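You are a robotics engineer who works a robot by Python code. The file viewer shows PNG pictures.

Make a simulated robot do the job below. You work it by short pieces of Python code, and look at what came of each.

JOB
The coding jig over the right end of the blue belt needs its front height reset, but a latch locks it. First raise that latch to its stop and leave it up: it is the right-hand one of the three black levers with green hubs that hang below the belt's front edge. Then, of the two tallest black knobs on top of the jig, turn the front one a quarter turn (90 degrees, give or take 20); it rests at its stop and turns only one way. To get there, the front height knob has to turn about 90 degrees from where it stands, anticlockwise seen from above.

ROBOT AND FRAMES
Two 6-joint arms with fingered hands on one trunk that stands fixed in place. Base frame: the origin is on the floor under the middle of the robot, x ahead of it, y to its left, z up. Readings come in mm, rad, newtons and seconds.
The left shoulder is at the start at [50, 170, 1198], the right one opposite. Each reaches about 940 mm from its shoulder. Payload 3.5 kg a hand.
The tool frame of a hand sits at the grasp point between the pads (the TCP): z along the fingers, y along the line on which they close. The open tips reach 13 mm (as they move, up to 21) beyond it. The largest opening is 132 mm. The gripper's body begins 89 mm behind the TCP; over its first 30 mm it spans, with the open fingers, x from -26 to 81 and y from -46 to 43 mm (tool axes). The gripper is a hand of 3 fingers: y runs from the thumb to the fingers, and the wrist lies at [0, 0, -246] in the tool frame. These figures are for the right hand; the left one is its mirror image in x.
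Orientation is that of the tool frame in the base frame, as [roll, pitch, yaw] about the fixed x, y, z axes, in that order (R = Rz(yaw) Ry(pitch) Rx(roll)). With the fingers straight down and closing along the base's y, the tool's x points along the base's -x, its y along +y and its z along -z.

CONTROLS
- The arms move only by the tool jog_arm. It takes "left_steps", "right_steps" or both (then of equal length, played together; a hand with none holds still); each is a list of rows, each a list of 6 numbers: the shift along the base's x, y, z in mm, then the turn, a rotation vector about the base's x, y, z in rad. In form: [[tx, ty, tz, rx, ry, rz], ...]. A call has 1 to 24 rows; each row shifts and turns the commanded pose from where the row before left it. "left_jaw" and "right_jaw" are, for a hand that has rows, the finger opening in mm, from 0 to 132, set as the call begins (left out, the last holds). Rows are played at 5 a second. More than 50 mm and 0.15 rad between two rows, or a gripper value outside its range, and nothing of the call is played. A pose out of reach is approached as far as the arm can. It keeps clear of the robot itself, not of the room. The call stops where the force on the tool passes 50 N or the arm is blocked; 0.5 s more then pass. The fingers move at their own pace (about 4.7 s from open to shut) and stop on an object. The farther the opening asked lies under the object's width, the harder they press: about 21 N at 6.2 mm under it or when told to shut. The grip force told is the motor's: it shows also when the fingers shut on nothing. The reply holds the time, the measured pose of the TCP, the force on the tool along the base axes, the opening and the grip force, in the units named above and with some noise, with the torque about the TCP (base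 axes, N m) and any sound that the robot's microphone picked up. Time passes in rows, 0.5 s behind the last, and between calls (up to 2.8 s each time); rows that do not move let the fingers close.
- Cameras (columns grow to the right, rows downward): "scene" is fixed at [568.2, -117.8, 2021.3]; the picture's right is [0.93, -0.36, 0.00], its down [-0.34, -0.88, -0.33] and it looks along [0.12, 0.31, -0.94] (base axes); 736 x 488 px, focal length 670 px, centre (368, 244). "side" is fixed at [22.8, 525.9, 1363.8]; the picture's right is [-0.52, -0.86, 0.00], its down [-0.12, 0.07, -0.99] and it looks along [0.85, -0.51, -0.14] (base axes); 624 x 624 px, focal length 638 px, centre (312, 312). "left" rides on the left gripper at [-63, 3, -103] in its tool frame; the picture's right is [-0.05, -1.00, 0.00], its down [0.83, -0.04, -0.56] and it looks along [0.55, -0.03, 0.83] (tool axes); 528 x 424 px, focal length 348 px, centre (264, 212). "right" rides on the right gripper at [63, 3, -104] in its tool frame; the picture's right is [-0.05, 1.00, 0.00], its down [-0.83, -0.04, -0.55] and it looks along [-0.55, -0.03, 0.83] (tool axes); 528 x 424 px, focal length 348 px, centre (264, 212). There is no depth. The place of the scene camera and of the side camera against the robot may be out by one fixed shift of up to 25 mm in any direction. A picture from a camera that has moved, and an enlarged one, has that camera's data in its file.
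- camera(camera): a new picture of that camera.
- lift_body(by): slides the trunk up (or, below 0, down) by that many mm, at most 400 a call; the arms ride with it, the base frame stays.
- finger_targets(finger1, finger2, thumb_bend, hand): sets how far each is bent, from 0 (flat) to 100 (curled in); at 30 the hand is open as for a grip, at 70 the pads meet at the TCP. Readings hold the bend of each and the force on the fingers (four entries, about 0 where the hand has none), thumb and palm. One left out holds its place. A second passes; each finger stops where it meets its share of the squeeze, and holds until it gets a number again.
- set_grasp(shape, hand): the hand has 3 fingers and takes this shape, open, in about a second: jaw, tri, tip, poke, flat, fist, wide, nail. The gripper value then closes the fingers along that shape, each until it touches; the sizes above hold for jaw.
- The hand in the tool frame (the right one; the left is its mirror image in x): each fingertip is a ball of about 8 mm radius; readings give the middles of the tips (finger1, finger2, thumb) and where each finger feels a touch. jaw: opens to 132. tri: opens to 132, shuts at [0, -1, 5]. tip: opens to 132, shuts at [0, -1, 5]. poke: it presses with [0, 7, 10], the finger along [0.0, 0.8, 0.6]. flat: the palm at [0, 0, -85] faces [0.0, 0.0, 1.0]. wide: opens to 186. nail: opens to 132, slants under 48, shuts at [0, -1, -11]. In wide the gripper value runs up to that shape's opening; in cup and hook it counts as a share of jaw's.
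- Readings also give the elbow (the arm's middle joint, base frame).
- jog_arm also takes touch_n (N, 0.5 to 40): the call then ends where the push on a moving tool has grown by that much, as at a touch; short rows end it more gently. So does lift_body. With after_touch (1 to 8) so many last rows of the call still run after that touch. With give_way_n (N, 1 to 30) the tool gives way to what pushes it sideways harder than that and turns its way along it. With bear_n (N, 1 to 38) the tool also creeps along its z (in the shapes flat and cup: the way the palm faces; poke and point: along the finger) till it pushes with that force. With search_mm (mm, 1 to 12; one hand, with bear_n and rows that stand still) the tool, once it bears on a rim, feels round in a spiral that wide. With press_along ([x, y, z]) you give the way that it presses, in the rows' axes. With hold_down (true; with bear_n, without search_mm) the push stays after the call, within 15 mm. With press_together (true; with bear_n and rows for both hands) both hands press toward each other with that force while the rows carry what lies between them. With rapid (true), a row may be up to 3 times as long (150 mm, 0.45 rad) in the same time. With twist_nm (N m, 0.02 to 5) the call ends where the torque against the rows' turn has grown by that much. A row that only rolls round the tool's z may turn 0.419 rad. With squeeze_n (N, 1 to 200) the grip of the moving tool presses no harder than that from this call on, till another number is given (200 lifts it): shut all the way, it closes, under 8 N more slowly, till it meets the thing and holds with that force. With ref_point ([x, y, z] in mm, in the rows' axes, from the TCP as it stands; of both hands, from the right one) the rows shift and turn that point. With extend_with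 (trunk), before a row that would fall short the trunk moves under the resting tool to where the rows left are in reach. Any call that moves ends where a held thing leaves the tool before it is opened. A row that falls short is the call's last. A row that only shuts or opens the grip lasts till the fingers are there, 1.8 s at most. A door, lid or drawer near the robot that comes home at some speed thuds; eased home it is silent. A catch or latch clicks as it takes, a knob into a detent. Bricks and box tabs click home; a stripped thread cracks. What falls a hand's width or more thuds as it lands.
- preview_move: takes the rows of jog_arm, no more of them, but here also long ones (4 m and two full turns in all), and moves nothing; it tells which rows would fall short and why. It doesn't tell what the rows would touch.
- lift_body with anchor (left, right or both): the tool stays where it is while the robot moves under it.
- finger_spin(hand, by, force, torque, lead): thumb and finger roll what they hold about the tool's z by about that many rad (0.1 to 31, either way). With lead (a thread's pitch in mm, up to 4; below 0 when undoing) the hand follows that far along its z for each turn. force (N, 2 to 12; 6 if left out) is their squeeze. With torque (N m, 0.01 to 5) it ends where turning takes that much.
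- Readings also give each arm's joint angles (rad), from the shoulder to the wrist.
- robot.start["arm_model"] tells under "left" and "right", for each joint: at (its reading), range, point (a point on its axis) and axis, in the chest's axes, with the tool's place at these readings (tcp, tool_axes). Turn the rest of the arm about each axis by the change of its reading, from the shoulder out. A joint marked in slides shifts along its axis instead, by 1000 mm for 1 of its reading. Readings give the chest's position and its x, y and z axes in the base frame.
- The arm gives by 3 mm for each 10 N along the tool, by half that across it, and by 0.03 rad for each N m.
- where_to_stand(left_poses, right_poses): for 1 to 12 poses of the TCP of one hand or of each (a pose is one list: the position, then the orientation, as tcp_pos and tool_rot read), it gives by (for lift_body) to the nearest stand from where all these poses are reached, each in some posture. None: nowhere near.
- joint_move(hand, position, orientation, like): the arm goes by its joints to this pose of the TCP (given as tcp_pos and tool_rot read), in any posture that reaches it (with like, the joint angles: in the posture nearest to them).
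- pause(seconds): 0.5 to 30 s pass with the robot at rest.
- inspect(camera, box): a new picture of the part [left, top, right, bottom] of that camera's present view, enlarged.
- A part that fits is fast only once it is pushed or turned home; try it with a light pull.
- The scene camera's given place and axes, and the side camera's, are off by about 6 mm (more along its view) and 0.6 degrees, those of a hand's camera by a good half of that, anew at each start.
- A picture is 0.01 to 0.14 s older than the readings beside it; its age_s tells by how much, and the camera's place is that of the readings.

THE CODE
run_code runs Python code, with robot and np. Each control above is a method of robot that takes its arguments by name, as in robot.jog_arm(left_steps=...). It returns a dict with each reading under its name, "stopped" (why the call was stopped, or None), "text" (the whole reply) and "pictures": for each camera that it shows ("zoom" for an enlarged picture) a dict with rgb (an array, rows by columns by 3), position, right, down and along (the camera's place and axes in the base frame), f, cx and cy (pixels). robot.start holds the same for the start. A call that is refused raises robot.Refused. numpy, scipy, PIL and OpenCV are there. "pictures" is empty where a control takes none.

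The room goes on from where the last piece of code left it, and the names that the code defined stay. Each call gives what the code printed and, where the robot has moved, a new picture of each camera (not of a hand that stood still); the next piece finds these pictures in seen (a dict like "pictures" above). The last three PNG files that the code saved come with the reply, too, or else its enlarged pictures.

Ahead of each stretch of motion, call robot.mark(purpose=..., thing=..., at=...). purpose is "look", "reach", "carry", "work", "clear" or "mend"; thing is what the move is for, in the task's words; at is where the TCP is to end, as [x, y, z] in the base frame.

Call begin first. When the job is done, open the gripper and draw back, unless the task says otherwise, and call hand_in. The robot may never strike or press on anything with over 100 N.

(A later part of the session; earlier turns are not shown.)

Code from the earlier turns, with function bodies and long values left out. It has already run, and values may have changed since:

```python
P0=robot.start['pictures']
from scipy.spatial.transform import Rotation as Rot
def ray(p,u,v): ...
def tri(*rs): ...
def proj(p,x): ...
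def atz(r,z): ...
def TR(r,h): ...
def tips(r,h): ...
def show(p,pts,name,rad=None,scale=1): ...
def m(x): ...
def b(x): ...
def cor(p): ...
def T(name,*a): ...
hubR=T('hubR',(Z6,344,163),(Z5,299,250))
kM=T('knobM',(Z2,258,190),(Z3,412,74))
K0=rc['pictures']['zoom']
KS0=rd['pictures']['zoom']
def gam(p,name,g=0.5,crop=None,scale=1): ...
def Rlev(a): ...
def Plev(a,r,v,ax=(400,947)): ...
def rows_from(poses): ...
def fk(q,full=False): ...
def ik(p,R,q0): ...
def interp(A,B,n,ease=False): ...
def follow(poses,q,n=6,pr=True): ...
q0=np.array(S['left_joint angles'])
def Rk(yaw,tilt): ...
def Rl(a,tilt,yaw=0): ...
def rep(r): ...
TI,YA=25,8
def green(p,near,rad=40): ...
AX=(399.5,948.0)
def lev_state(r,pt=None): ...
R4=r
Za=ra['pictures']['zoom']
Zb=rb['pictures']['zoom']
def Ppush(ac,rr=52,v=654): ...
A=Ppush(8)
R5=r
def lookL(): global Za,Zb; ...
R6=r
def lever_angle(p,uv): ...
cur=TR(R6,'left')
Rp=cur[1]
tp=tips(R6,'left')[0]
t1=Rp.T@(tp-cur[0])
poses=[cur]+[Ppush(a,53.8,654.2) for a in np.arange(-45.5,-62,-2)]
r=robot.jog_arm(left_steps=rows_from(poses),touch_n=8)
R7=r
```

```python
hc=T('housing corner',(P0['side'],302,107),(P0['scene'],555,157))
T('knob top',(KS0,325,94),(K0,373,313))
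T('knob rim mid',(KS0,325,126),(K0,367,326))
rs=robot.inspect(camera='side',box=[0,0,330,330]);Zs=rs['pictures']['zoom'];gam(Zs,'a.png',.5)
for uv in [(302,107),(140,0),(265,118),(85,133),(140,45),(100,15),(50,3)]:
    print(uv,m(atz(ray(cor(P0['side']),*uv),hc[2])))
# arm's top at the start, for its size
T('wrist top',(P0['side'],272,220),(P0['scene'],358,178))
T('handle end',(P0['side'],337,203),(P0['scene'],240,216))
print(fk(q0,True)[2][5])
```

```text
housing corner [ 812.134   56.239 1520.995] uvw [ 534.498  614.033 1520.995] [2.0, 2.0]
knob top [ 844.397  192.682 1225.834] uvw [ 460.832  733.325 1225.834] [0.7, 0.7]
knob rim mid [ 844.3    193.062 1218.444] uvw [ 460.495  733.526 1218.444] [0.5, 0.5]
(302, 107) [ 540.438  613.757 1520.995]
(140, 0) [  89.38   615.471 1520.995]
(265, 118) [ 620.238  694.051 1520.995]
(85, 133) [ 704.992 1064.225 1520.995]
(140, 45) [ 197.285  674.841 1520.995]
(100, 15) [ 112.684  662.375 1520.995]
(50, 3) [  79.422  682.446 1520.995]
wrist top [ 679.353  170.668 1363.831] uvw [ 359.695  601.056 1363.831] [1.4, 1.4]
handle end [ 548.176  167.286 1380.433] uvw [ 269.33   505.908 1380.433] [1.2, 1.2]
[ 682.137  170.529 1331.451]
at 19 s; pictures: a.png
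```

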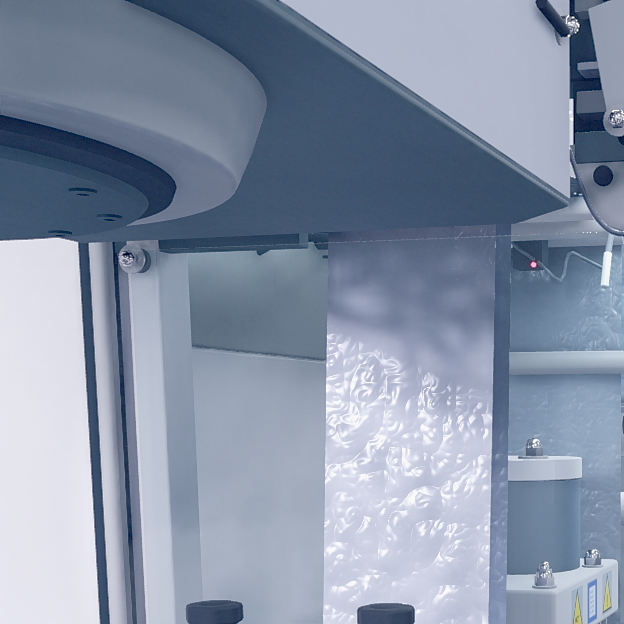

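```python
from scipy.interpolate import CubicSpline, PchipInterpolator
K=np.array([844.3,192.9,1219.0]);KT=29;Y0=-46
def Pk(yaw,back=0,K_=None):
    R=Rk(yaw,KT);return ((K if K_ is None else K_)-R@np.array([0,-0.5,3.0+back]),R)
cur=TR(R7,'left');preK=Pk(Y0,60)
way=np.array([m(cur[0]),[459.5,622,890.5],[457,601,897],[445,592,1000],[422,615,1150],[404,680,1243],m(preK[0])])
ts=np.array([0,2.5,4.5,9,14,19,23.])
sp=PchipInterpolator(ts,way)
rv=Rot.from_matrix(preK[1]@cur[1].T).as_rotvec();print(np.linalg.norm(rv))
poses=[cur]
for i in range(1,24):
    s=np.clip((i-4)/19,0,1);s=s*s*(3-2*s)
    poses.append((b(sp(i)),Rot.from_rotvec(rv*s).as_matrix()@cur[1]))
q=follow(poses,np.array(R7['left_joint angles']),n=1)
rows=rows_from(poses);print(np.linalg.norm(np.array(rows)[:,:3],axis=1),np.linalg.norm(np.array(rows)[:,3:],axis=1))
print(robot.preview_move(left_steps=rows)['text'])
pp=[preK,Pk(Y0)]+[Pk(y) for y in (-20,0,20,44,50,56)]
follow(pp,q)
print(robot.preview_move(left_steps=rows_from(poses[::4]+pp))['text'])
```

```text
1.4578667229222633
[461. 634. 891.] [-0.346  1.25   0.     0.214 -1.223 -1.04   2.947] [617. -33. 999.]
[460. 626. 891.] [-0.357  1.247  0.     0.21  -1.223 -1.049  2.955] [611. -38. 999.]
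[459. 617. 891.] [-0.371  1.246  0.     0.205 -1.222 -1.06   2.962] [603. -44. 999.]
[458. 605. 895.] [-0.389  1.248  0.     0.198 -1.218 -1.077  2.966] [ 594.  -52. 1003.]
[456. 599. 901.] [-0.394  1.256  0.     0.19  -1.213 -1.074  2.955] [ 587.  -52. 1010.]
[454. 596. 919.] [-0.391  1.28   0.     0.175 -1.197 -1.048  2.916] [ 579.  -47. 1028.]
[451. 594. 944.] [-0.381  1.319  0.     0.155 -1.169 -1.005  2.849] [ 568.  -37. 1055.]
[448. 592. 972.] [-0.364  1.366  0.     0.132 -1.122 -0.945  2.758] [ 556.  -22. 1086.]
[ 445.  592. 1000.] [-0.339  1.415  0.     0.11  -1.053 -0.871  2.641] [ 545.   -3. 1117.]
[ 441.  593. 1029.] [-0.301  1.471  0.     0.089 -0.943 -0.788  2.484] [ 534.   21. 1148.]
[ 436.  597. 1060.] [-0.25   1.537  0.     0.071 -0.771 -0.714  2.265] [ 526.   49. 1182.]
[ 431.  602. 1093.] [-0.187  1.609  0.     0.059 -0.53  -0.667  1.985] [ 521.   82. 1217.]
[ 426.  608. 1124.] [-0.116  1.678  0.     0.055 -0.246 -0.664  1.672] [ 520.  116. 1249.]
[ 422.  615. 1150.] [-0.042  1.734  0.     0.058  0.033 -0.704  1.376] [ 522.  151. 1277.]
[ 418.  624. 1174.] [ 0.033  1.781  0.     0.069  0.276 -0.782  1.126] [ 529.  186. 1301.]
[ 413.  636. 1198.] [ 0.107  1.821  0.     0.089  0.47  -0.888  0.933] [ 541.  223. 1324.]
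[ 408.  651. 1219.] [ 0.174  1.848  0.     0.113  0.618 -0.999  0.79 ] [ 556.  259. 1345.]
[ 405.  666. 1235.] [ 0.228  1.862  0.     0.141  0.73  -1.1    0.683] [ 574.  292. 1360.]
[ 404.  680. 1243.] [ 0.268  1.86   0.     0.167  0.815 -1.182  0.599] [ 593.  320. 1366.]
[ 404.  693. 1246.] [ 0.297  1.851  0.     0.19   0.877 -1.247  0.535] [ 612.  342. 1367.]
[ 404.  707. 1248.] [ 0.319  1.842  0.     0.212  0.92  -1.298  0.488] [ 629.  361. 1368.]
[ 405.  721. 1249.] [ 0.334  1.835  0.     0.231  0.946 -1.332  0.457] [ 644.  377. 1369.]
[ 406.  735. 1250.] [ 0.344  1.829  0.     0.246  0.958 -1.346  0.442] [ 657.  388. 1369.]
[ 6.739  7.792  9.691 12.671  8.738 17.625 25.333 28.8   27.968 28.8
 32.458 33.46  31.764 27.369 25.916 27.401 26.093 22.133 16.3   13.719
 13.797 13.881 14.   ] [0.    0.    0.    0.    0.012 0.033 0.052 0.069 0.083 0.095 0.104 0.11
 0.114 0.115 0.114 0.11  0.104 0.095 0.083 0.069 0.052 0.033 0.012]
every row is in reach
left fingertips at the last pose, as now bent (base frame): [[836.0, 245.0, 1258.0], [828.0, 253.0, 1237.0], [787.0, 207.0, 1248.0]]
[ 458.  734. 1220.] [ 0.273  1.779  0.     0.262  0.941 -1.26   0.442] [ 693.  350. 1340.]
[ 458.  733. 1220.] [ 0.164  1.803  0.     0.193  0.585 -0.89   0.909] [ 640.  268. 1340.]
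[ 458.  732. 1220.] [ 0.04   1.811  0.     0.173  0.051 -0.748  1.514] [ 626.  193. 1340.]
[ 459.  731. 1220.] [-0.088  1.805  0.     0.187 -0.514 -0.853  2.149] [ 639.  119. 1340.]
[ 460.  731. 1220.] [-0.2    1.785  0.     0.244 -0.893 -1.179  2.627] [ 687.   42. 1340.]
[ 460.  731. 1220.] [-0.218  1.779  0.     0.263 -0.947 -1.271  2.71 ] [ 704.   26. 1340.]
[ 461.  731. 1220.] [-0.232  1.773  0.     0.284 -0.99  -1.363  2.783] [ 722.   12. 1340.]
every row is in reach
left fingertips at the last pose, as now bent (base frame): [[824.0, 215.0, 1229.0], [818.0, 206.0, 1208.0], [871.0, 175.0, 1218.0]]
at 19 s; pictures: scene, side
```

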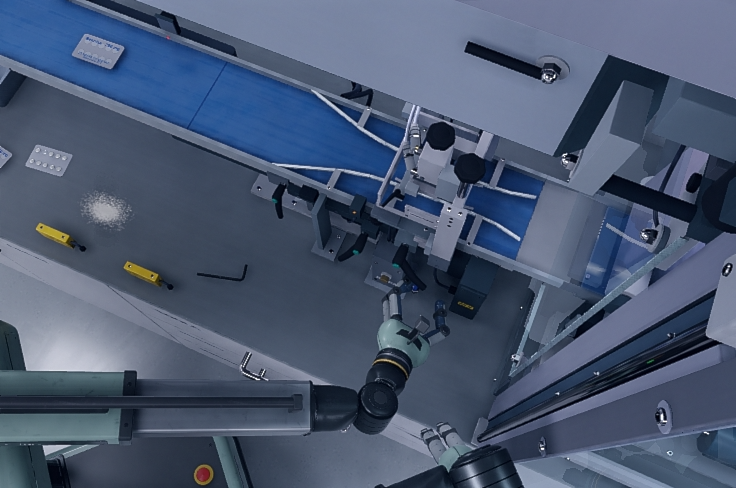

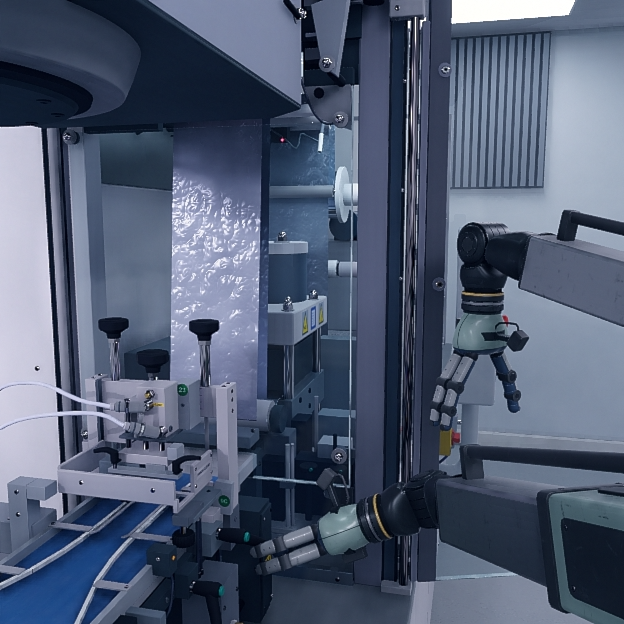

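```python
cur=TR(R7,'left')
E=(b([457,602,891]),cur[1])
robot.mark(purpose='clear',thing='latch',at=[float(x) for x in E[0]])
poses=[cur]+[(b(x),cur[1]) for x in ([460.5,636,891],[459,626,890],[458,612,890])]+[E]
r=robot.jog_arm(left_steps=rows_from(poses));rep(r);R8=r
lookL();Za8,Zb8=Za,Zb
```

```text
t 20.2 stopped None 
 uvw [458.488 601.182 890.1  ] xyz [749.3 100.9 890.1] rot [2.563, 1.023, -3.016] 
 F uvw [ 0.566 -0.283 -0.4  ] T uvw [-0.014 -0.014  0.03 ] w 43.9 gf 0.0 [0.1, 0.0, 0.0, 0.0, 0.0, 0.1] 
 tips [[-11.8, 29.1, 4.9], [12.0, 30.9, 5.1], [0.0, -30.9, 3.4]] q [-0.393, 1.243, 0.0, 0.197, -1.223, -1.077, 2.967] chest [0.3, -0.3, 1197.9]
{"left joints allow a turn about the tool's z of": [5.934, 0.0]}
at 20 s; pictures: scene, left, side, a.png, b.png
```

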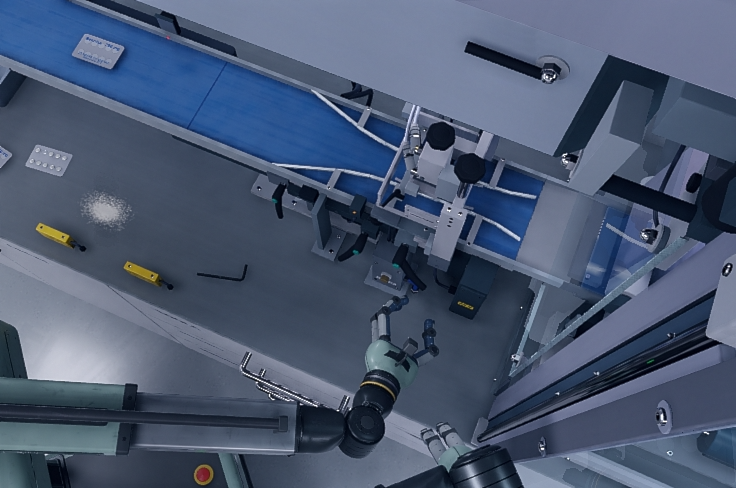

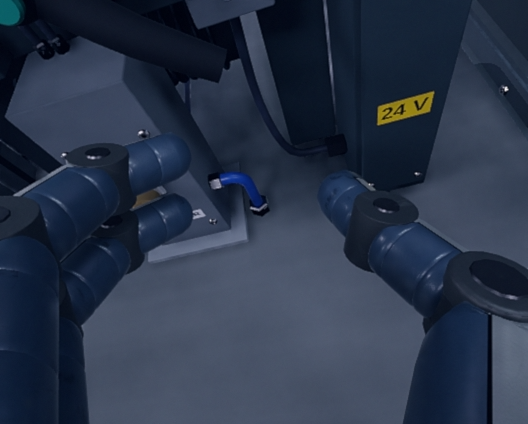

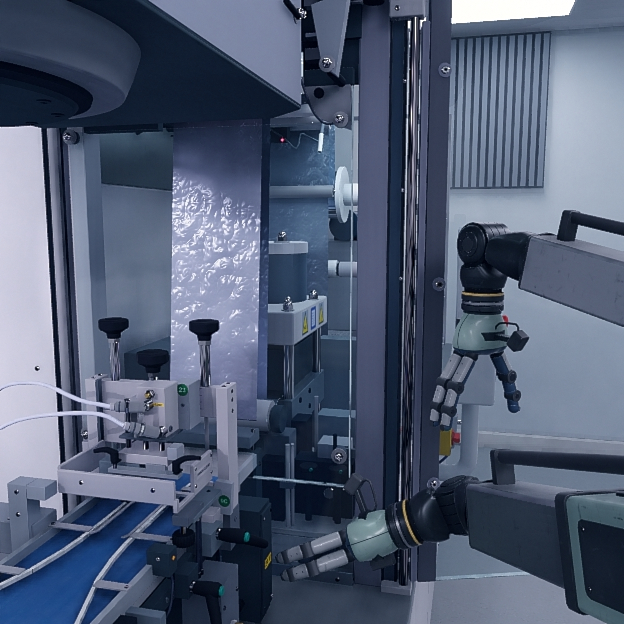

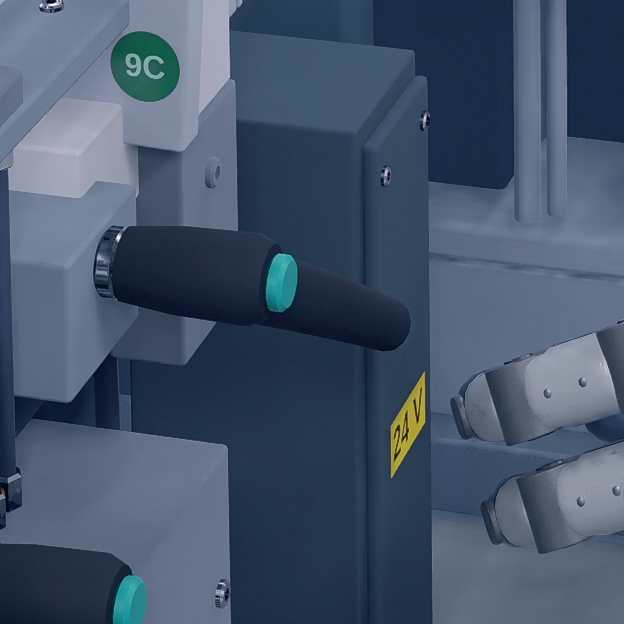

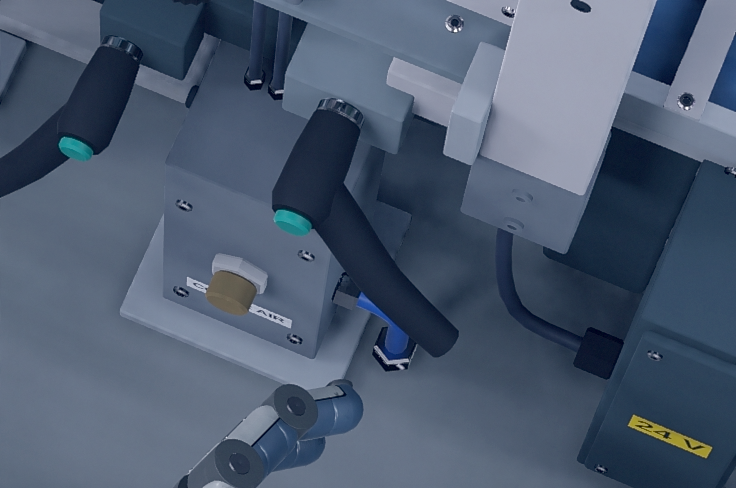

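```python
x=T('latch tip',(Za8,391,322),(Zb8,448,344));d=m(x)-m(hubR);print('lever angle',np.degrees(np.arctan2(-d[0],-d[2])))
cur=TR(R8,'left');preK=Pk(Y0,54)
way=np.array([m(cur[0]),[456,600,912],[445,598,1000],[422,615,1150],[408,680,1241],m(preK[0])])
ts=np.array([0,1.7,5,10,15.5,20.])
sp=PchipInterpolator(ts,way)
rv=Rot.from_matrix(preK[1]@cur[1].T).as_rotvec()
poses=[cur]
for i in range(1,21):
    s=i/20;s=s*s*(3-2*s)
    poses.append((b(sp(i)),Rot.from_rotvec(rv*s).as_matrix()@cur[1]))
robot.mark(purpose='reach',thing='front height knob',at=[float(x) for x in Pk(Y0)[0]])
r=robot.jog_arm(left_steps=rows_from(poses),left_jaw=68);rep(r);R9=r
def lookK(r=None):
    global Ka,Kb
    ra=robot.inspect(camera='side',box=[140,275,244,379]);Ka=ra['pictures']['zoom']
    rb=robot.inspect(camera='scene',box=[405,125,525,205]);Kb=rb['pictures']['zoom']
    for p,n in ((Ka,'a.png'),(Kb,'b.png')):
        q=cor(p);q['rgb']=(255*(p['rgb']/255.)**.55).astype(np.uint8)
        show(q,tips(r,'left') if r else [],n,8)
lookK(r)
print(proj(cor(Kb),K))
```

```text
latch tip [781.349 134.014 908.589] uvw [457.735 647.259 908.589] [0.3, 0.3]
lever angle -56.387414379189366
t 25.3 stopped None 
 uvw [ 409.556  735.532 1247.5  ] xyz [ 809.7  230.5 1247.5] rot [3.138, 1.059, 2.335] 
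 F uvw [-0.212  0.354  0.3  ] T uvw [ 0.014  0.014 -0.01 ] w 67.6 gf 0.0 [0.0, 0.0, 0.1, 0.0, 0.1, 0.1] 
 tips [[-12.1, 42.2, 5.2], [12.0, 41.4, 5.2], [0.5, -43.3, 4.1]] q [0.339, 1.829, 0.0, 0.248, 0.949, -1.342, 0.443] chest [0.4, 0.3, 1197.9]
{"left joints allow a turn about the tool's z of": [3.316, -2.443]}
[398.465 261.976]
at 25 s; pictures: scene, left, side, a.png, b.png
```

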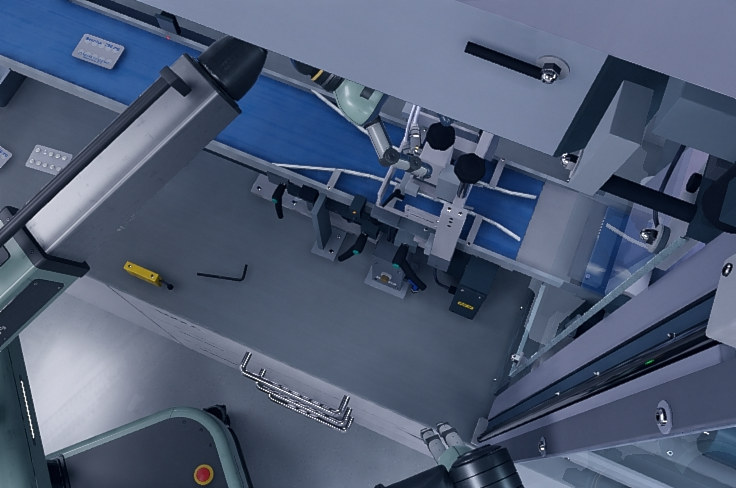

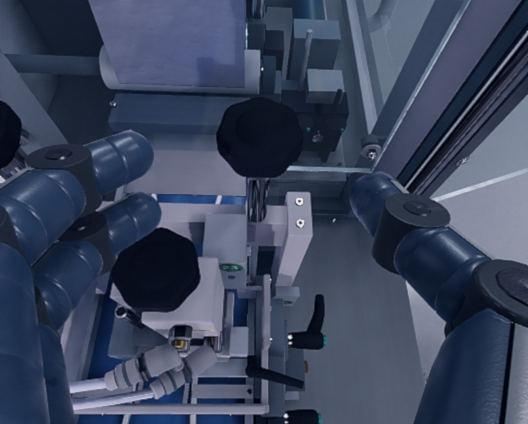

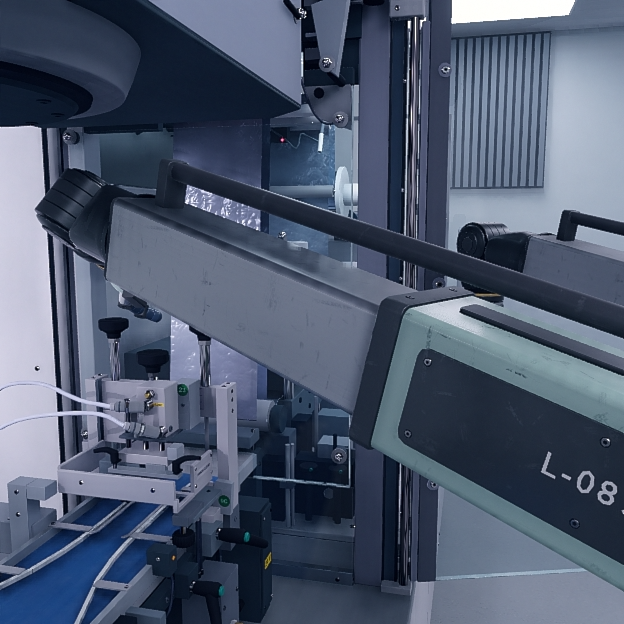

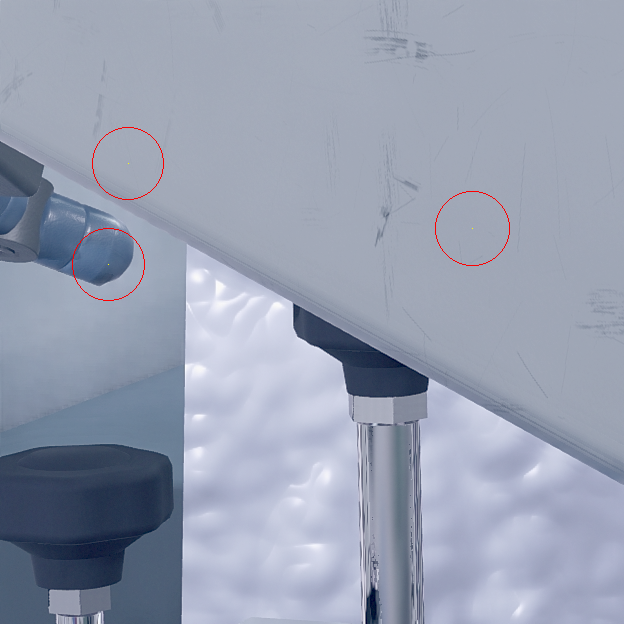

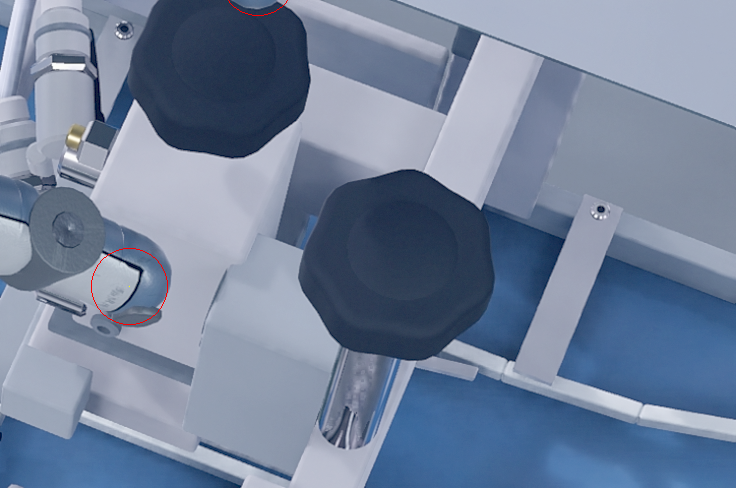

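```python
L9=seen['left']
rz=robot.inspect(camera='left',box=[194,84,326,190]);L9z=rz['pictures']['zoom']
def hc_(p):
    q=dict(p);q['position']=p['position']+3.2*p['right']+0.8*p['down'];return q
def ring(c,z,rad,n=28): return [np.array([c[0]+rad*np.cos(t),c[1]+rad*np.sin(t),z]) for t in np.linspace(0,2*np.pi,n,endpoint=False)]
q=hc_(L9z);q['rgb']=(255*(L9z['rgb']/255.)**.45).astype(np.uint8)
show(q,ring(K,1224,20.5)+ring(K,1213,20.5)+[np.array([K[0],K[1],1226])],'a.png',scale=2)
q=hc_(L9);q['rgb']=(255*(L9['rgb']/255.)**.6).astype(np.uint8)
show(q,tips(R9,'left'),'b.png',8,scale=2)
for x,uv in (([817.642,176.957,1137.184],(300,224)),([829.375,165.301,1136.76],(299,201)),(hubR,(326,341))):
    print(proj(hc_(L9),x),uv)
print(L9['position'],L9z['position'])
def lobes(p,c=None,thr=None):
    import cv2
    g=p['rgb'].astype(float).mean(2)
    q=cor(p);ang=np.arange(0,360,3.);out=[]
    for t in np.radians(ang):
        rr=np.arange(14,27,.1);pts=np.array([proj(q,[K[0]+x*np.cos(t),K[1]+x*np.sin(t),1223]) for x in rr])
        from scipy.ndimage import map_coordinates
        v=map_coordinates(g,[pts[:,1],pts[:,0]],order=1);k=np.nonzero(v>thr)[0];out.append(rr[k[0]] if len(k) else np.nan)
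    return ang,np.array(out)
Kb9=Kb
for uv in [(385,231),(451,275),(463,345),(395,420),(312,405),(269,325),(300,255)]:
    d=atz(ray(cor(K0),*uv),1219)-K;print(round(np.degrees(np.arctan2(d[1],d[0])),1),end=' ')
```

```text
[298.077 220.58 ] (300, 224)
[297.042 199.782] (299, 201)
[322.838 337.954] (326, 341)
[ 770.6  273.9 1352.2] [ 770.6  273.9 1352.2]
56.3 10.4 -35.8 -99.9 -145.2 159.8 109.0
at 25 s; pictures: a.png, b.png
```

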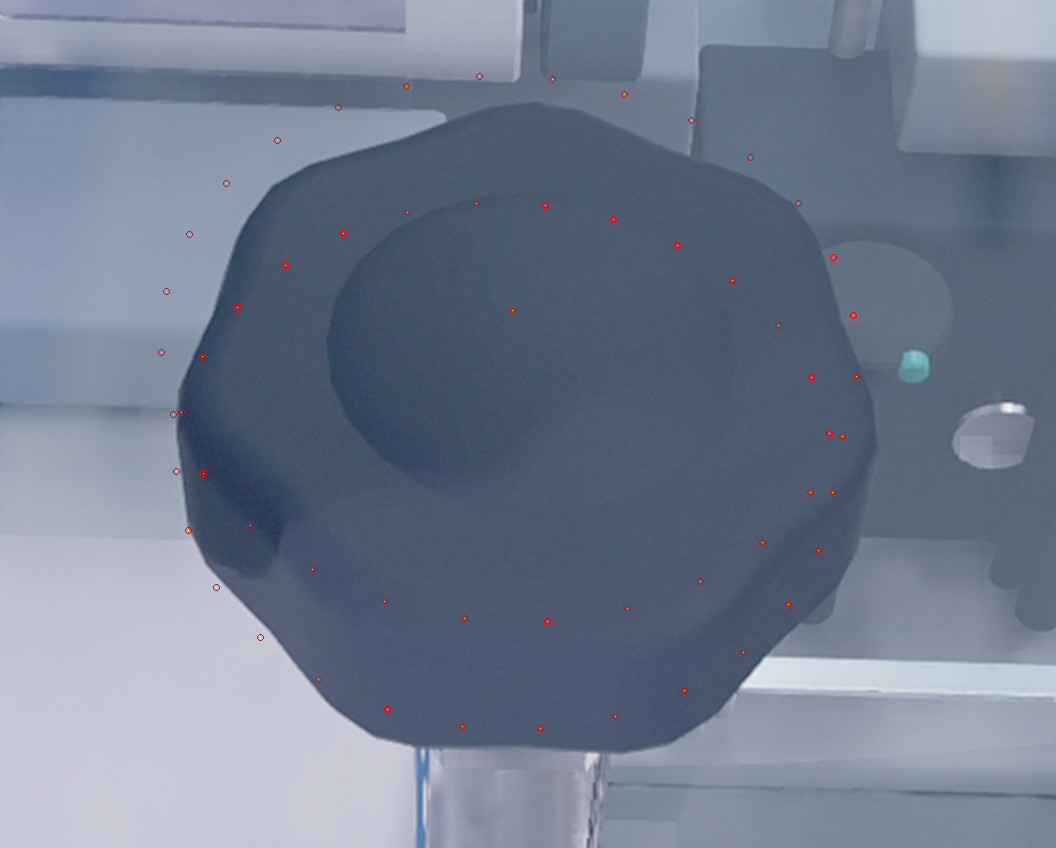

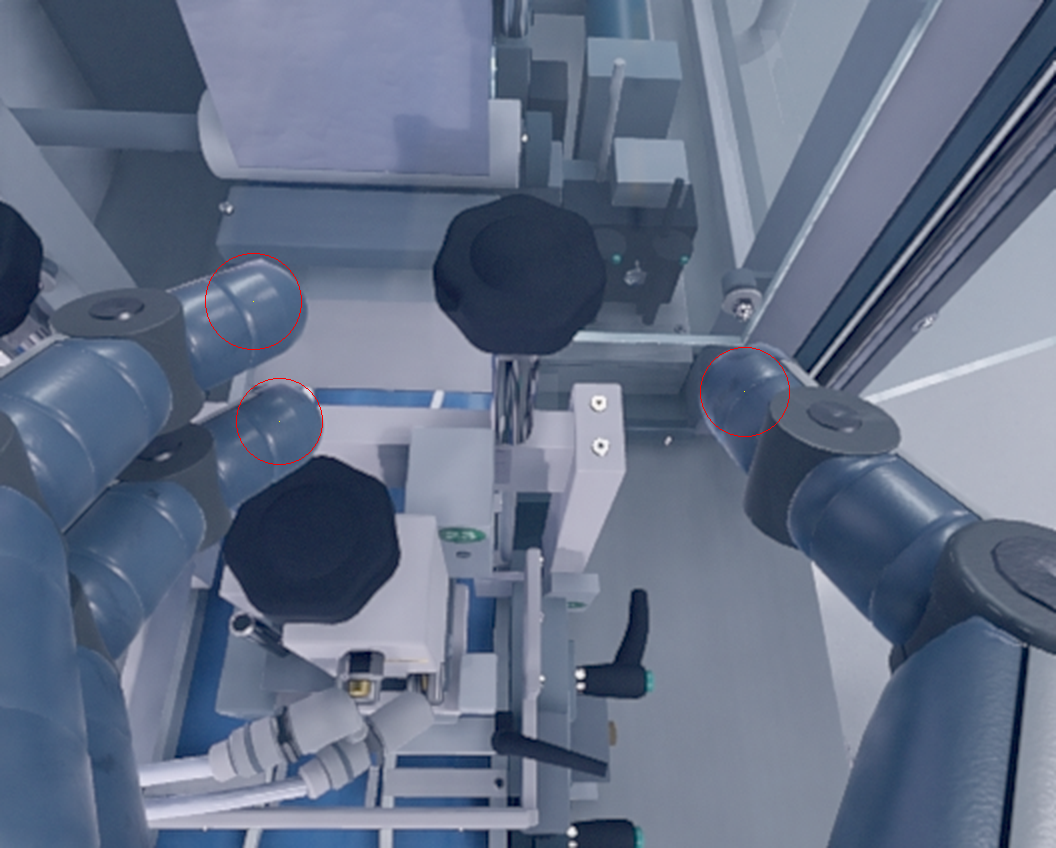

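```python
Kc=K.copy()           # the knob as the fixed cameras see it
K=np.array([843.3,192.0,1216.5])
cur=TR(R9,'left');G=Pk(Y0)
poses=[(cur[0],G[1])]+interp((cur[0],G[1]),G,6,ease=True)
r=robot.jog_arm(left_steps=rows_from(poses),left_jaw=58);rep(r);print(G[0])
if r['stopped'] is None and np.linalg.norm(r['left_contact_force'])<4:
    r=robot.jog_arm(left_steps=[[0]*6],left_jaw=0,squeeze_n=21);rep(r)
R10=r;lookK(r)
rz=robot.inspect(camera='left',box=[132,100,396,312]);H10=rz['pictures']['zoom'];gam(H10,'c.png',.5)
```

```text
t 26.9 stopped None 
 uvw [ 459.478  731.856 1217.9  ] xyz [ 842.4  192.6 1217.9] rot [3.138, 1.059, 2.335] 
 F uvw [ 0.707  0.283 -0.5  ] T uvw [-0.007  0.021  0.03 ] w 57.4 gf 0.0 [0.0, 0.0, 0.0, 0.1, 0.0, 0.1] 
 tips [[-11.3, 35.3, 5.2], [11.6, 37.3, 4.6], [-0.2, -37.8, 4.6]] q [0.269, 1.78, 0.0, 0.262, 0.934, -1.26, 0.443] chest [0.5, 0.2, 1197.9]
{"left joints allow a turn about the tool's z of": [3.316, -2.443]}
[ 841.837  194.235 1217.954]
t 29.1 stopped None 
 uvw [ 460.044  731.714 1217.9  ] xyz [ 842.7  192.1 1217.9] rot [3.137, 1.059, 2.335] 
 F uvw [ 2.616 -0.495  0.9  ] T uvw [ 0.064 -0.007  0.04 ] w 34.6 gf 19.0 [8.2, 9.7, 0.0, 0.0, 18.1, 0.1] 
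 tips [[-12.1, 25.5, 5.4], [11.9, 27.0, 4.8], [-0.3, -25.4, 3.9]] q [0.269, 1.78, 0.0, 0.26, 0.932, -1.257, 0.445] chest [0.6, 0.0, 1197.9]
{'left_mean force': [0.04, -0.67, 0.04], 'left_touch': [[-8.4, 21.2, 5.4], [9.1, 22.1, 3.6], [0.7, -18.5, 3.1]], 'right_mean force': [-0.03, -0.07, 0.01], "left joints allow a turn about the tool's z of": [3.316, -2.443]}
at 29 s; pictures: scene, left, side, a.png, b.png, c.png
```

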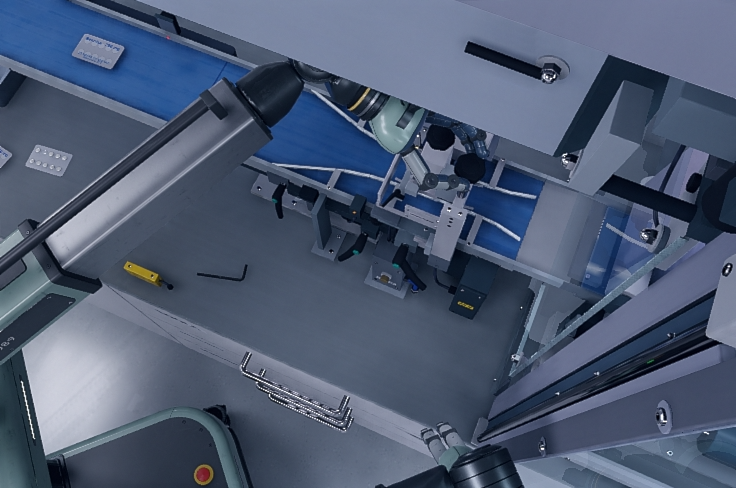

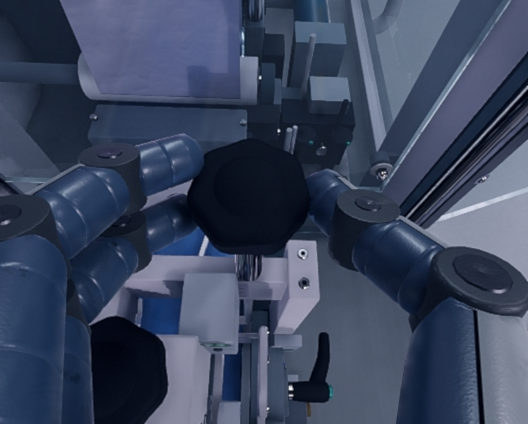

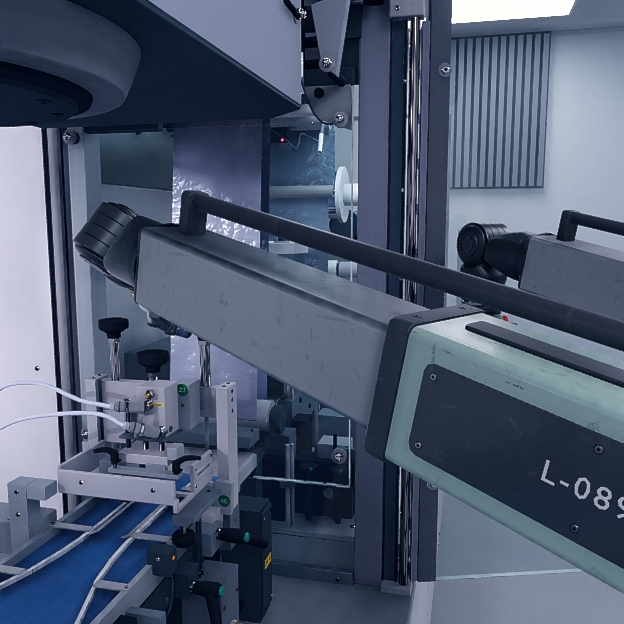

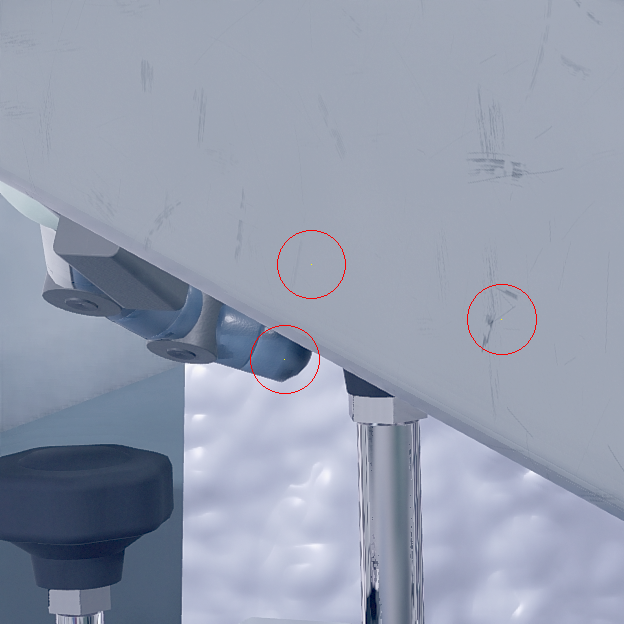

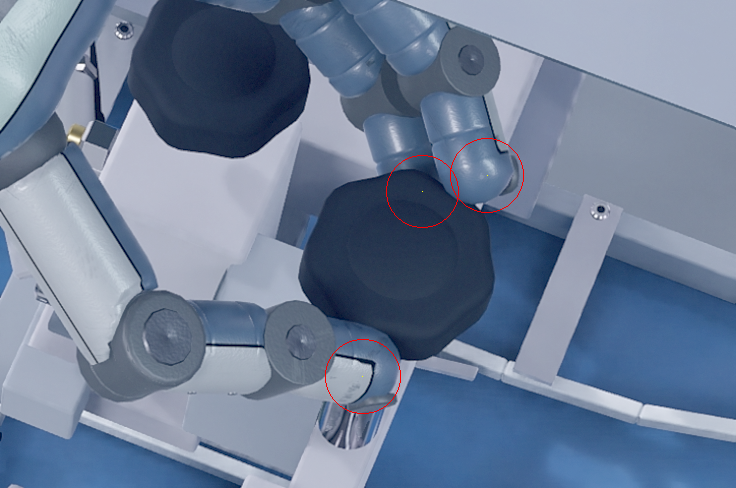

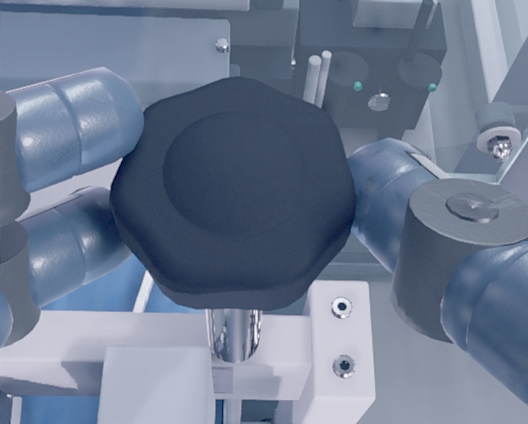

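```python
robot.mark(purpose='work',thing='front height knob: quarter turn anticlockwise',at=[float(x) for x in Pk(Y0+90)[0]])
p,R=TR(R10,'left');Rgrip=R
axk=p+R@np.array([0,0.3,2.5]);print(axk)
rows=[[0,0,0,0,0,float(np.radians(a))] for a in (3,5,6,6,6,6)]
r=robot.jog_arm(left_steps=rows,ref_point=[float(x) for x in axk-p],twist_nm=0.7);rep(r);R11=r
print('hand turned',np.degrees(Rot.from_matrix(TR(r,'left')[1]@Rgrip.T).as_rotvec()))
lookK()
rz=robot.inspect(camera='left',box=[132,100,396,312]);H11=rz['pictures']['zoom'];gam(H11,'c.png',.5)
```

```text
[ 844.432  190.743 1216.676]
t 30.9 stopped None 
 uvw [ 460.327  731.148 1218.1  ] xyz [ 842.5  191.5 1218.1] rot [3.132, 1.061, 2.887] 
 F uvw [ 3.96  -2.687 -0.4  ] T uvw [ 0.049 -0.007 -0.07 ] w 34.3 gf 21.0 [9.0, 10.7, 0.0, 0.0, 22.1, 0.1] 
 tips [[-12.0, 23.3, 5.0], [11.9, 25.9, 4.9], [-0.3, -25.4, 3.9]] q [0.127, 1.806, 0.0, 0.185, 0.447, -0.827, 1.065] chest [0.8, -0.5, 1197.9]
{'left_touch': [[-7.4, 19.9, 4.9], [9.6, 22.5, 3.8], [0.2, -19.5, 2.7]], "left joints allow a turn about the tool's z of": [4.014, -1.92]}
hand turned [ 0.064 -0.172 31.877]
at 31 s; pictures: scene, left, side, a.png, b.png, c.png
```

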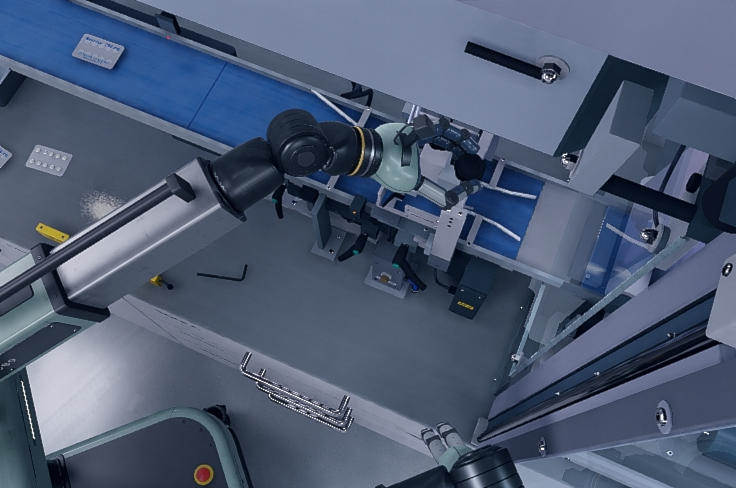

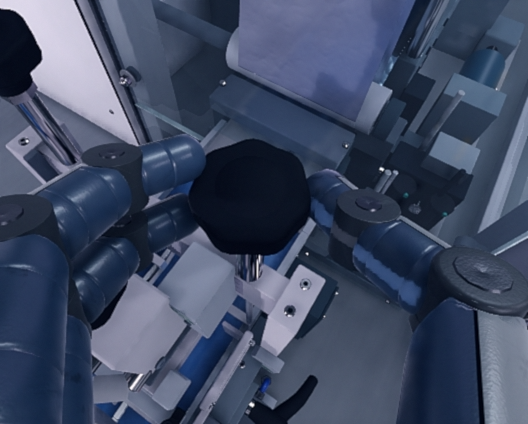

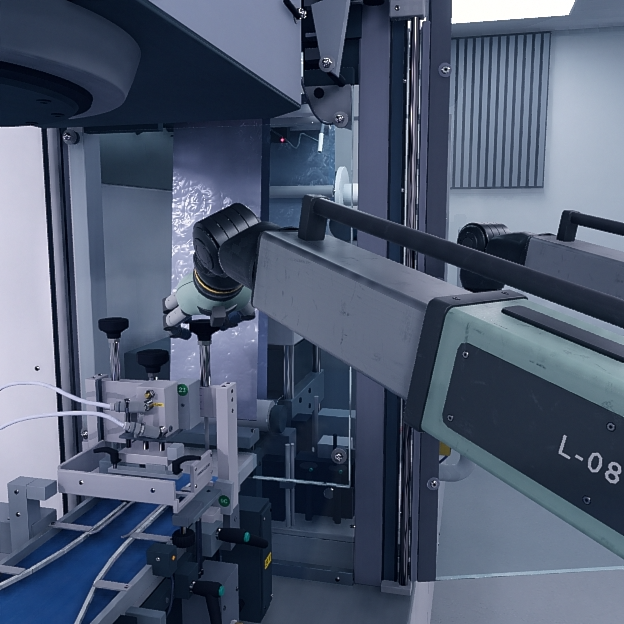

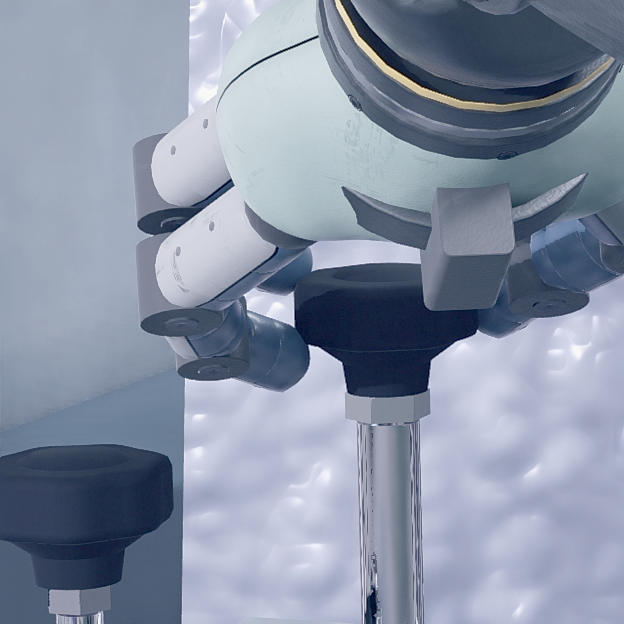

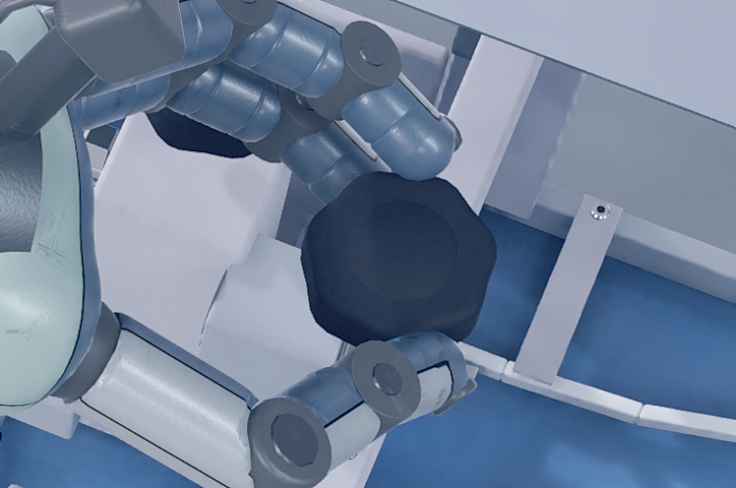

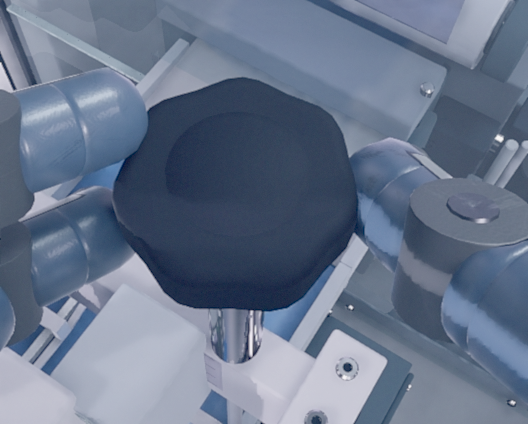

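```python
p,R=TR(R11,'left')
rows=[[0,0,0,0,0,float(np.radians(a))] for a in (4,6,6.5,6.5,6.5,6.5,6.5,6.5,6,3.5)]
r=robot.jog_arm(left_steps=rows,ref_point=[1.3,-0.3,0],twist_nm=0.6);rep(r);R12=r
print('hand turned',np.degrees(Rot.from_matrix(TR(r,'left')[1]@Rgrip.T).as_rotvec()))
lookK()
rz=robot.inspect(camera='left',box=[132,100,396,312]);H12=rz['pictures']['zoom'];gam(H12,'c.png',.5)
```

```text
t 33.4 stopped None 
 uvw [ 462.943  729.805 1218.7  ] xyz [ 843.4  188.7 1218.7] rot [-3.14, 1.066, -2.374] 
 F uvw [ 4.172 -0.919 -0.3  ] T uvw [ 0.021  0.049 -0.06 ] w 34.1 gf 21.3 [8.6, 11.1, 0.0, 0.0, 21.7, 0.0] 
 tips [[-12.0, 23.3, 5.0], [11.9, 25.9, 4.9], [-0.8, -25.7, 3.6]] q [-0.201, 1.784, 0.0, 0.244, -0.895, -1.175, 2.63] chest [-0.6, -1.0, 1197.9]
{'left_touch': [[-8.4, 19.5, 4.7], [10.3, 21.5, 4.5], [1.9, -19.6, 3.3]], "left joints allow a turn about the tool's z of": [5.585, -0.349]}
hand turned [-0.2   -0.442 89.884]
at 33 s; pictures: scene, left, side, a.png, b.png, c.png
```

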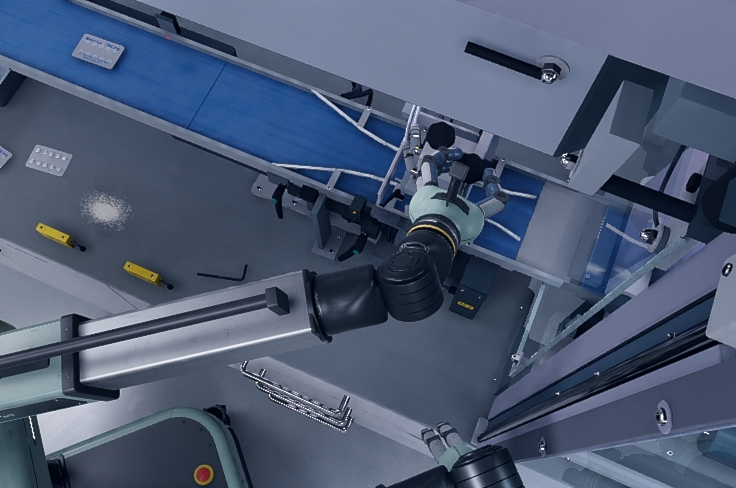

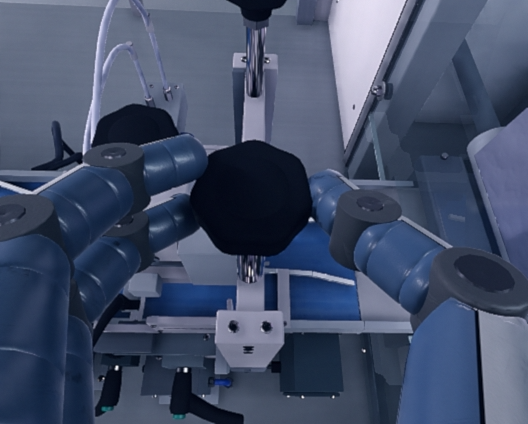

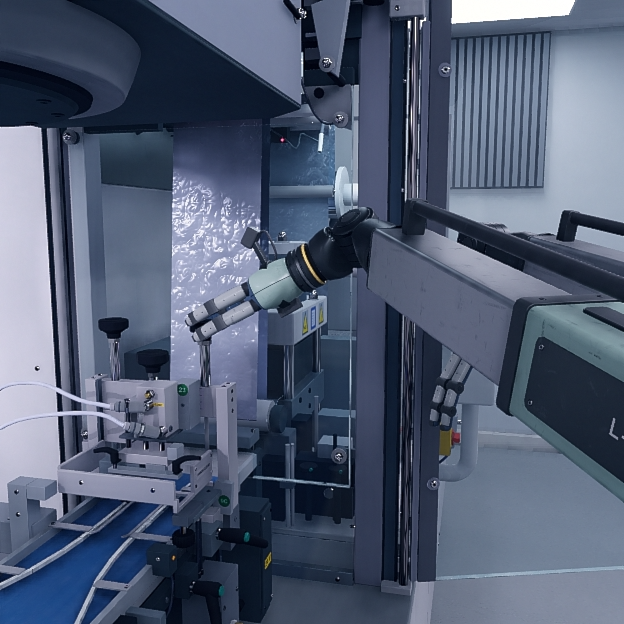

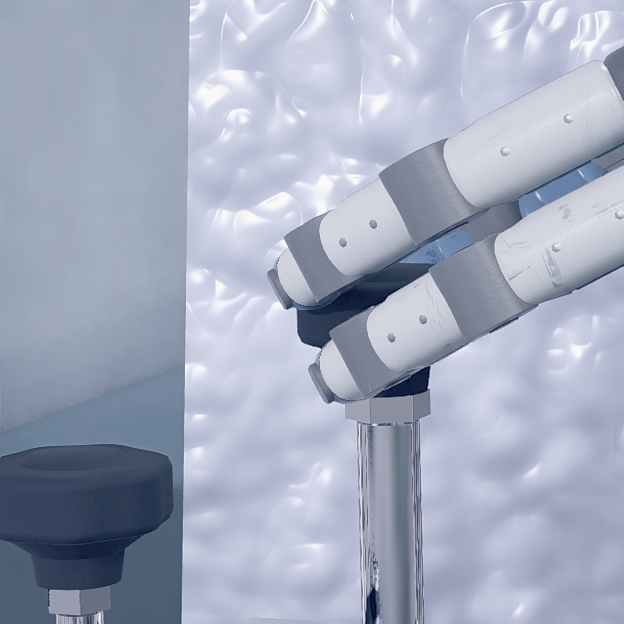

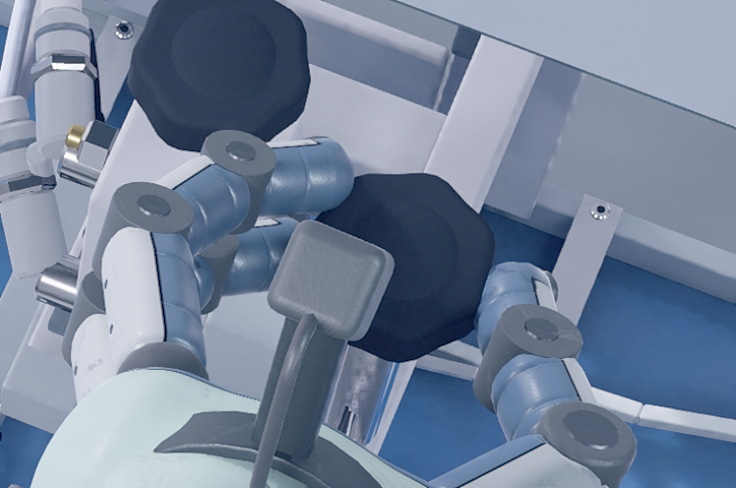

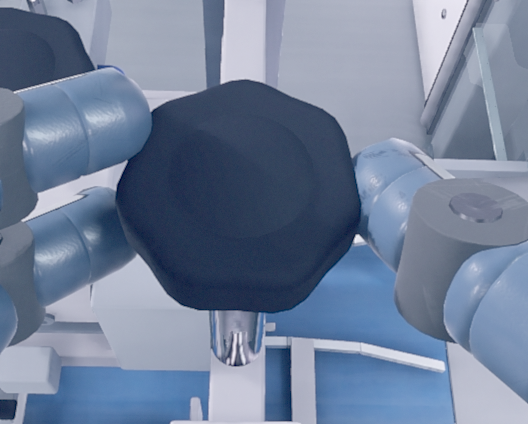

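```python
p,R=TR(R12,'left');z=R[:,2]
end=p-60*z+np.array([-70,-12,8.])
robot.mark(purpose='clear',thing='front height knob',at=[float(x) for x in end])
pts=[p,p,p-5*z,p-17*z,p-35*z,p-54*z+np.array([-8,0,0]),p-60*z+np.array([-30,-5,4]),p-60*z+np.array([-52,-9,7]),p-60*z+np.array([-65,-11,8]),end]
r=robot.jog_arm(left_steps=rows_from([(x,R) for x in pts]),left_jaw=68);rep(r);R13=r
rc=robot.inspect(camera='scene',box=[410,115,530,195]);K1=rc['pictures']['zoom']
lookL()
gam(K1,'c.png',.5)
from scipy.ndimage import map_coordinates
def phase(p,c,z):
    g=p['rgb'].astype(float).mean(2);q=cor(p);ang=np.radians(np.arange(0,360,2.));out=[]
    u,v=proj(q,[c[0],c[1],z]);thr=g[int(v)-20:int(v)+20,int(u)-20:int(u)+20].mean()+18
    rr=np.arange(14,26,.1)
    for t in ang:
        pts=np.array([proj(q,[c[0]+x*np.cos(t),c[1]+x*np.sin(t),z]) for x in rr])
        vv=map_coordinates(g,[pts[:,1],pts[:,0]],order=1);k=np.nonzero(vv>thr)[0];out.append(rr[k[0]] if len(k) else np.nan)
    out=np.array(out);ok=np.isfinite(out)&(np.abs(out-np.nanmedian(out))<2.5)
    A=np.array([np.ones_like(ang)]+[f(n*ang) for n in (1,2,7) for f in (np.cos,np.sin)]).T
    co=np.linalg.lstsq(A[ok],out[ok],rcond=None)[0];return np.degrees(np.arctan2(co[-1],co[-2]))/7,np.hypot(*co[-2:])
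a0,a1=phase(K0,Kc,1218.5),phase(K1,Kc,1218.5);print(a0,a1,'turn candidates',[(a1[0]-a0[0])%(360/7)+k*360/7 for k in range(3)])
print('middle knob',phase(K0,kM,1184),phase(K1,kM,1184))
print('latch picture change',np.abs(Za['rgb'].astype(float)-Za8['rgb'])[220:370,250:420].mean())
```

```text
t 37.3 stopped None 
 uvw [ 416.627  619.85  1254.9  ] xyz [ 732.9  143.7 1254.9] rot [3.139, 1.067, -2.372] 
 F uvw [0.283 0.424 0.1  ] T uvw [ 0.049 -0.007  0.01 ] w 67.5 gf 0.0 [0.0, 0.0, 0.1, 0.0, 0.0, 0.0] 
 tips [[-12.1, 40.7, 4.8], [12.4, 42.0, 5.4], [0.2, -44.0, 4.0]] q [-0.325, 1.876, 0.0, 0.164, -0.929, -1.332, 2.63] chest [0.5, -0.5, 1197.9]
{"left joints allow a turn about the tool's z of": [5.585, -0.349]}
(np.float64(6.61377668938298), np.float64(0.5850724569275855)) (np.float64(-7.732206508345244), np.float64(0.5222441088599178)) turn candidates [np.float64(37.08258823084321), np.float64(88.51115965941463), np.float64(139.93973108798608)]
middle knob (np.float64(7.8446165866959765), np.float64(0.5381100949843327)) (np.float64(7.782796872591598), np.float64(0.532805143331277))
latch picture change 1.970156862745098
at 37 s; pictures: scene, left, side, a.png, b.png, c.png
```

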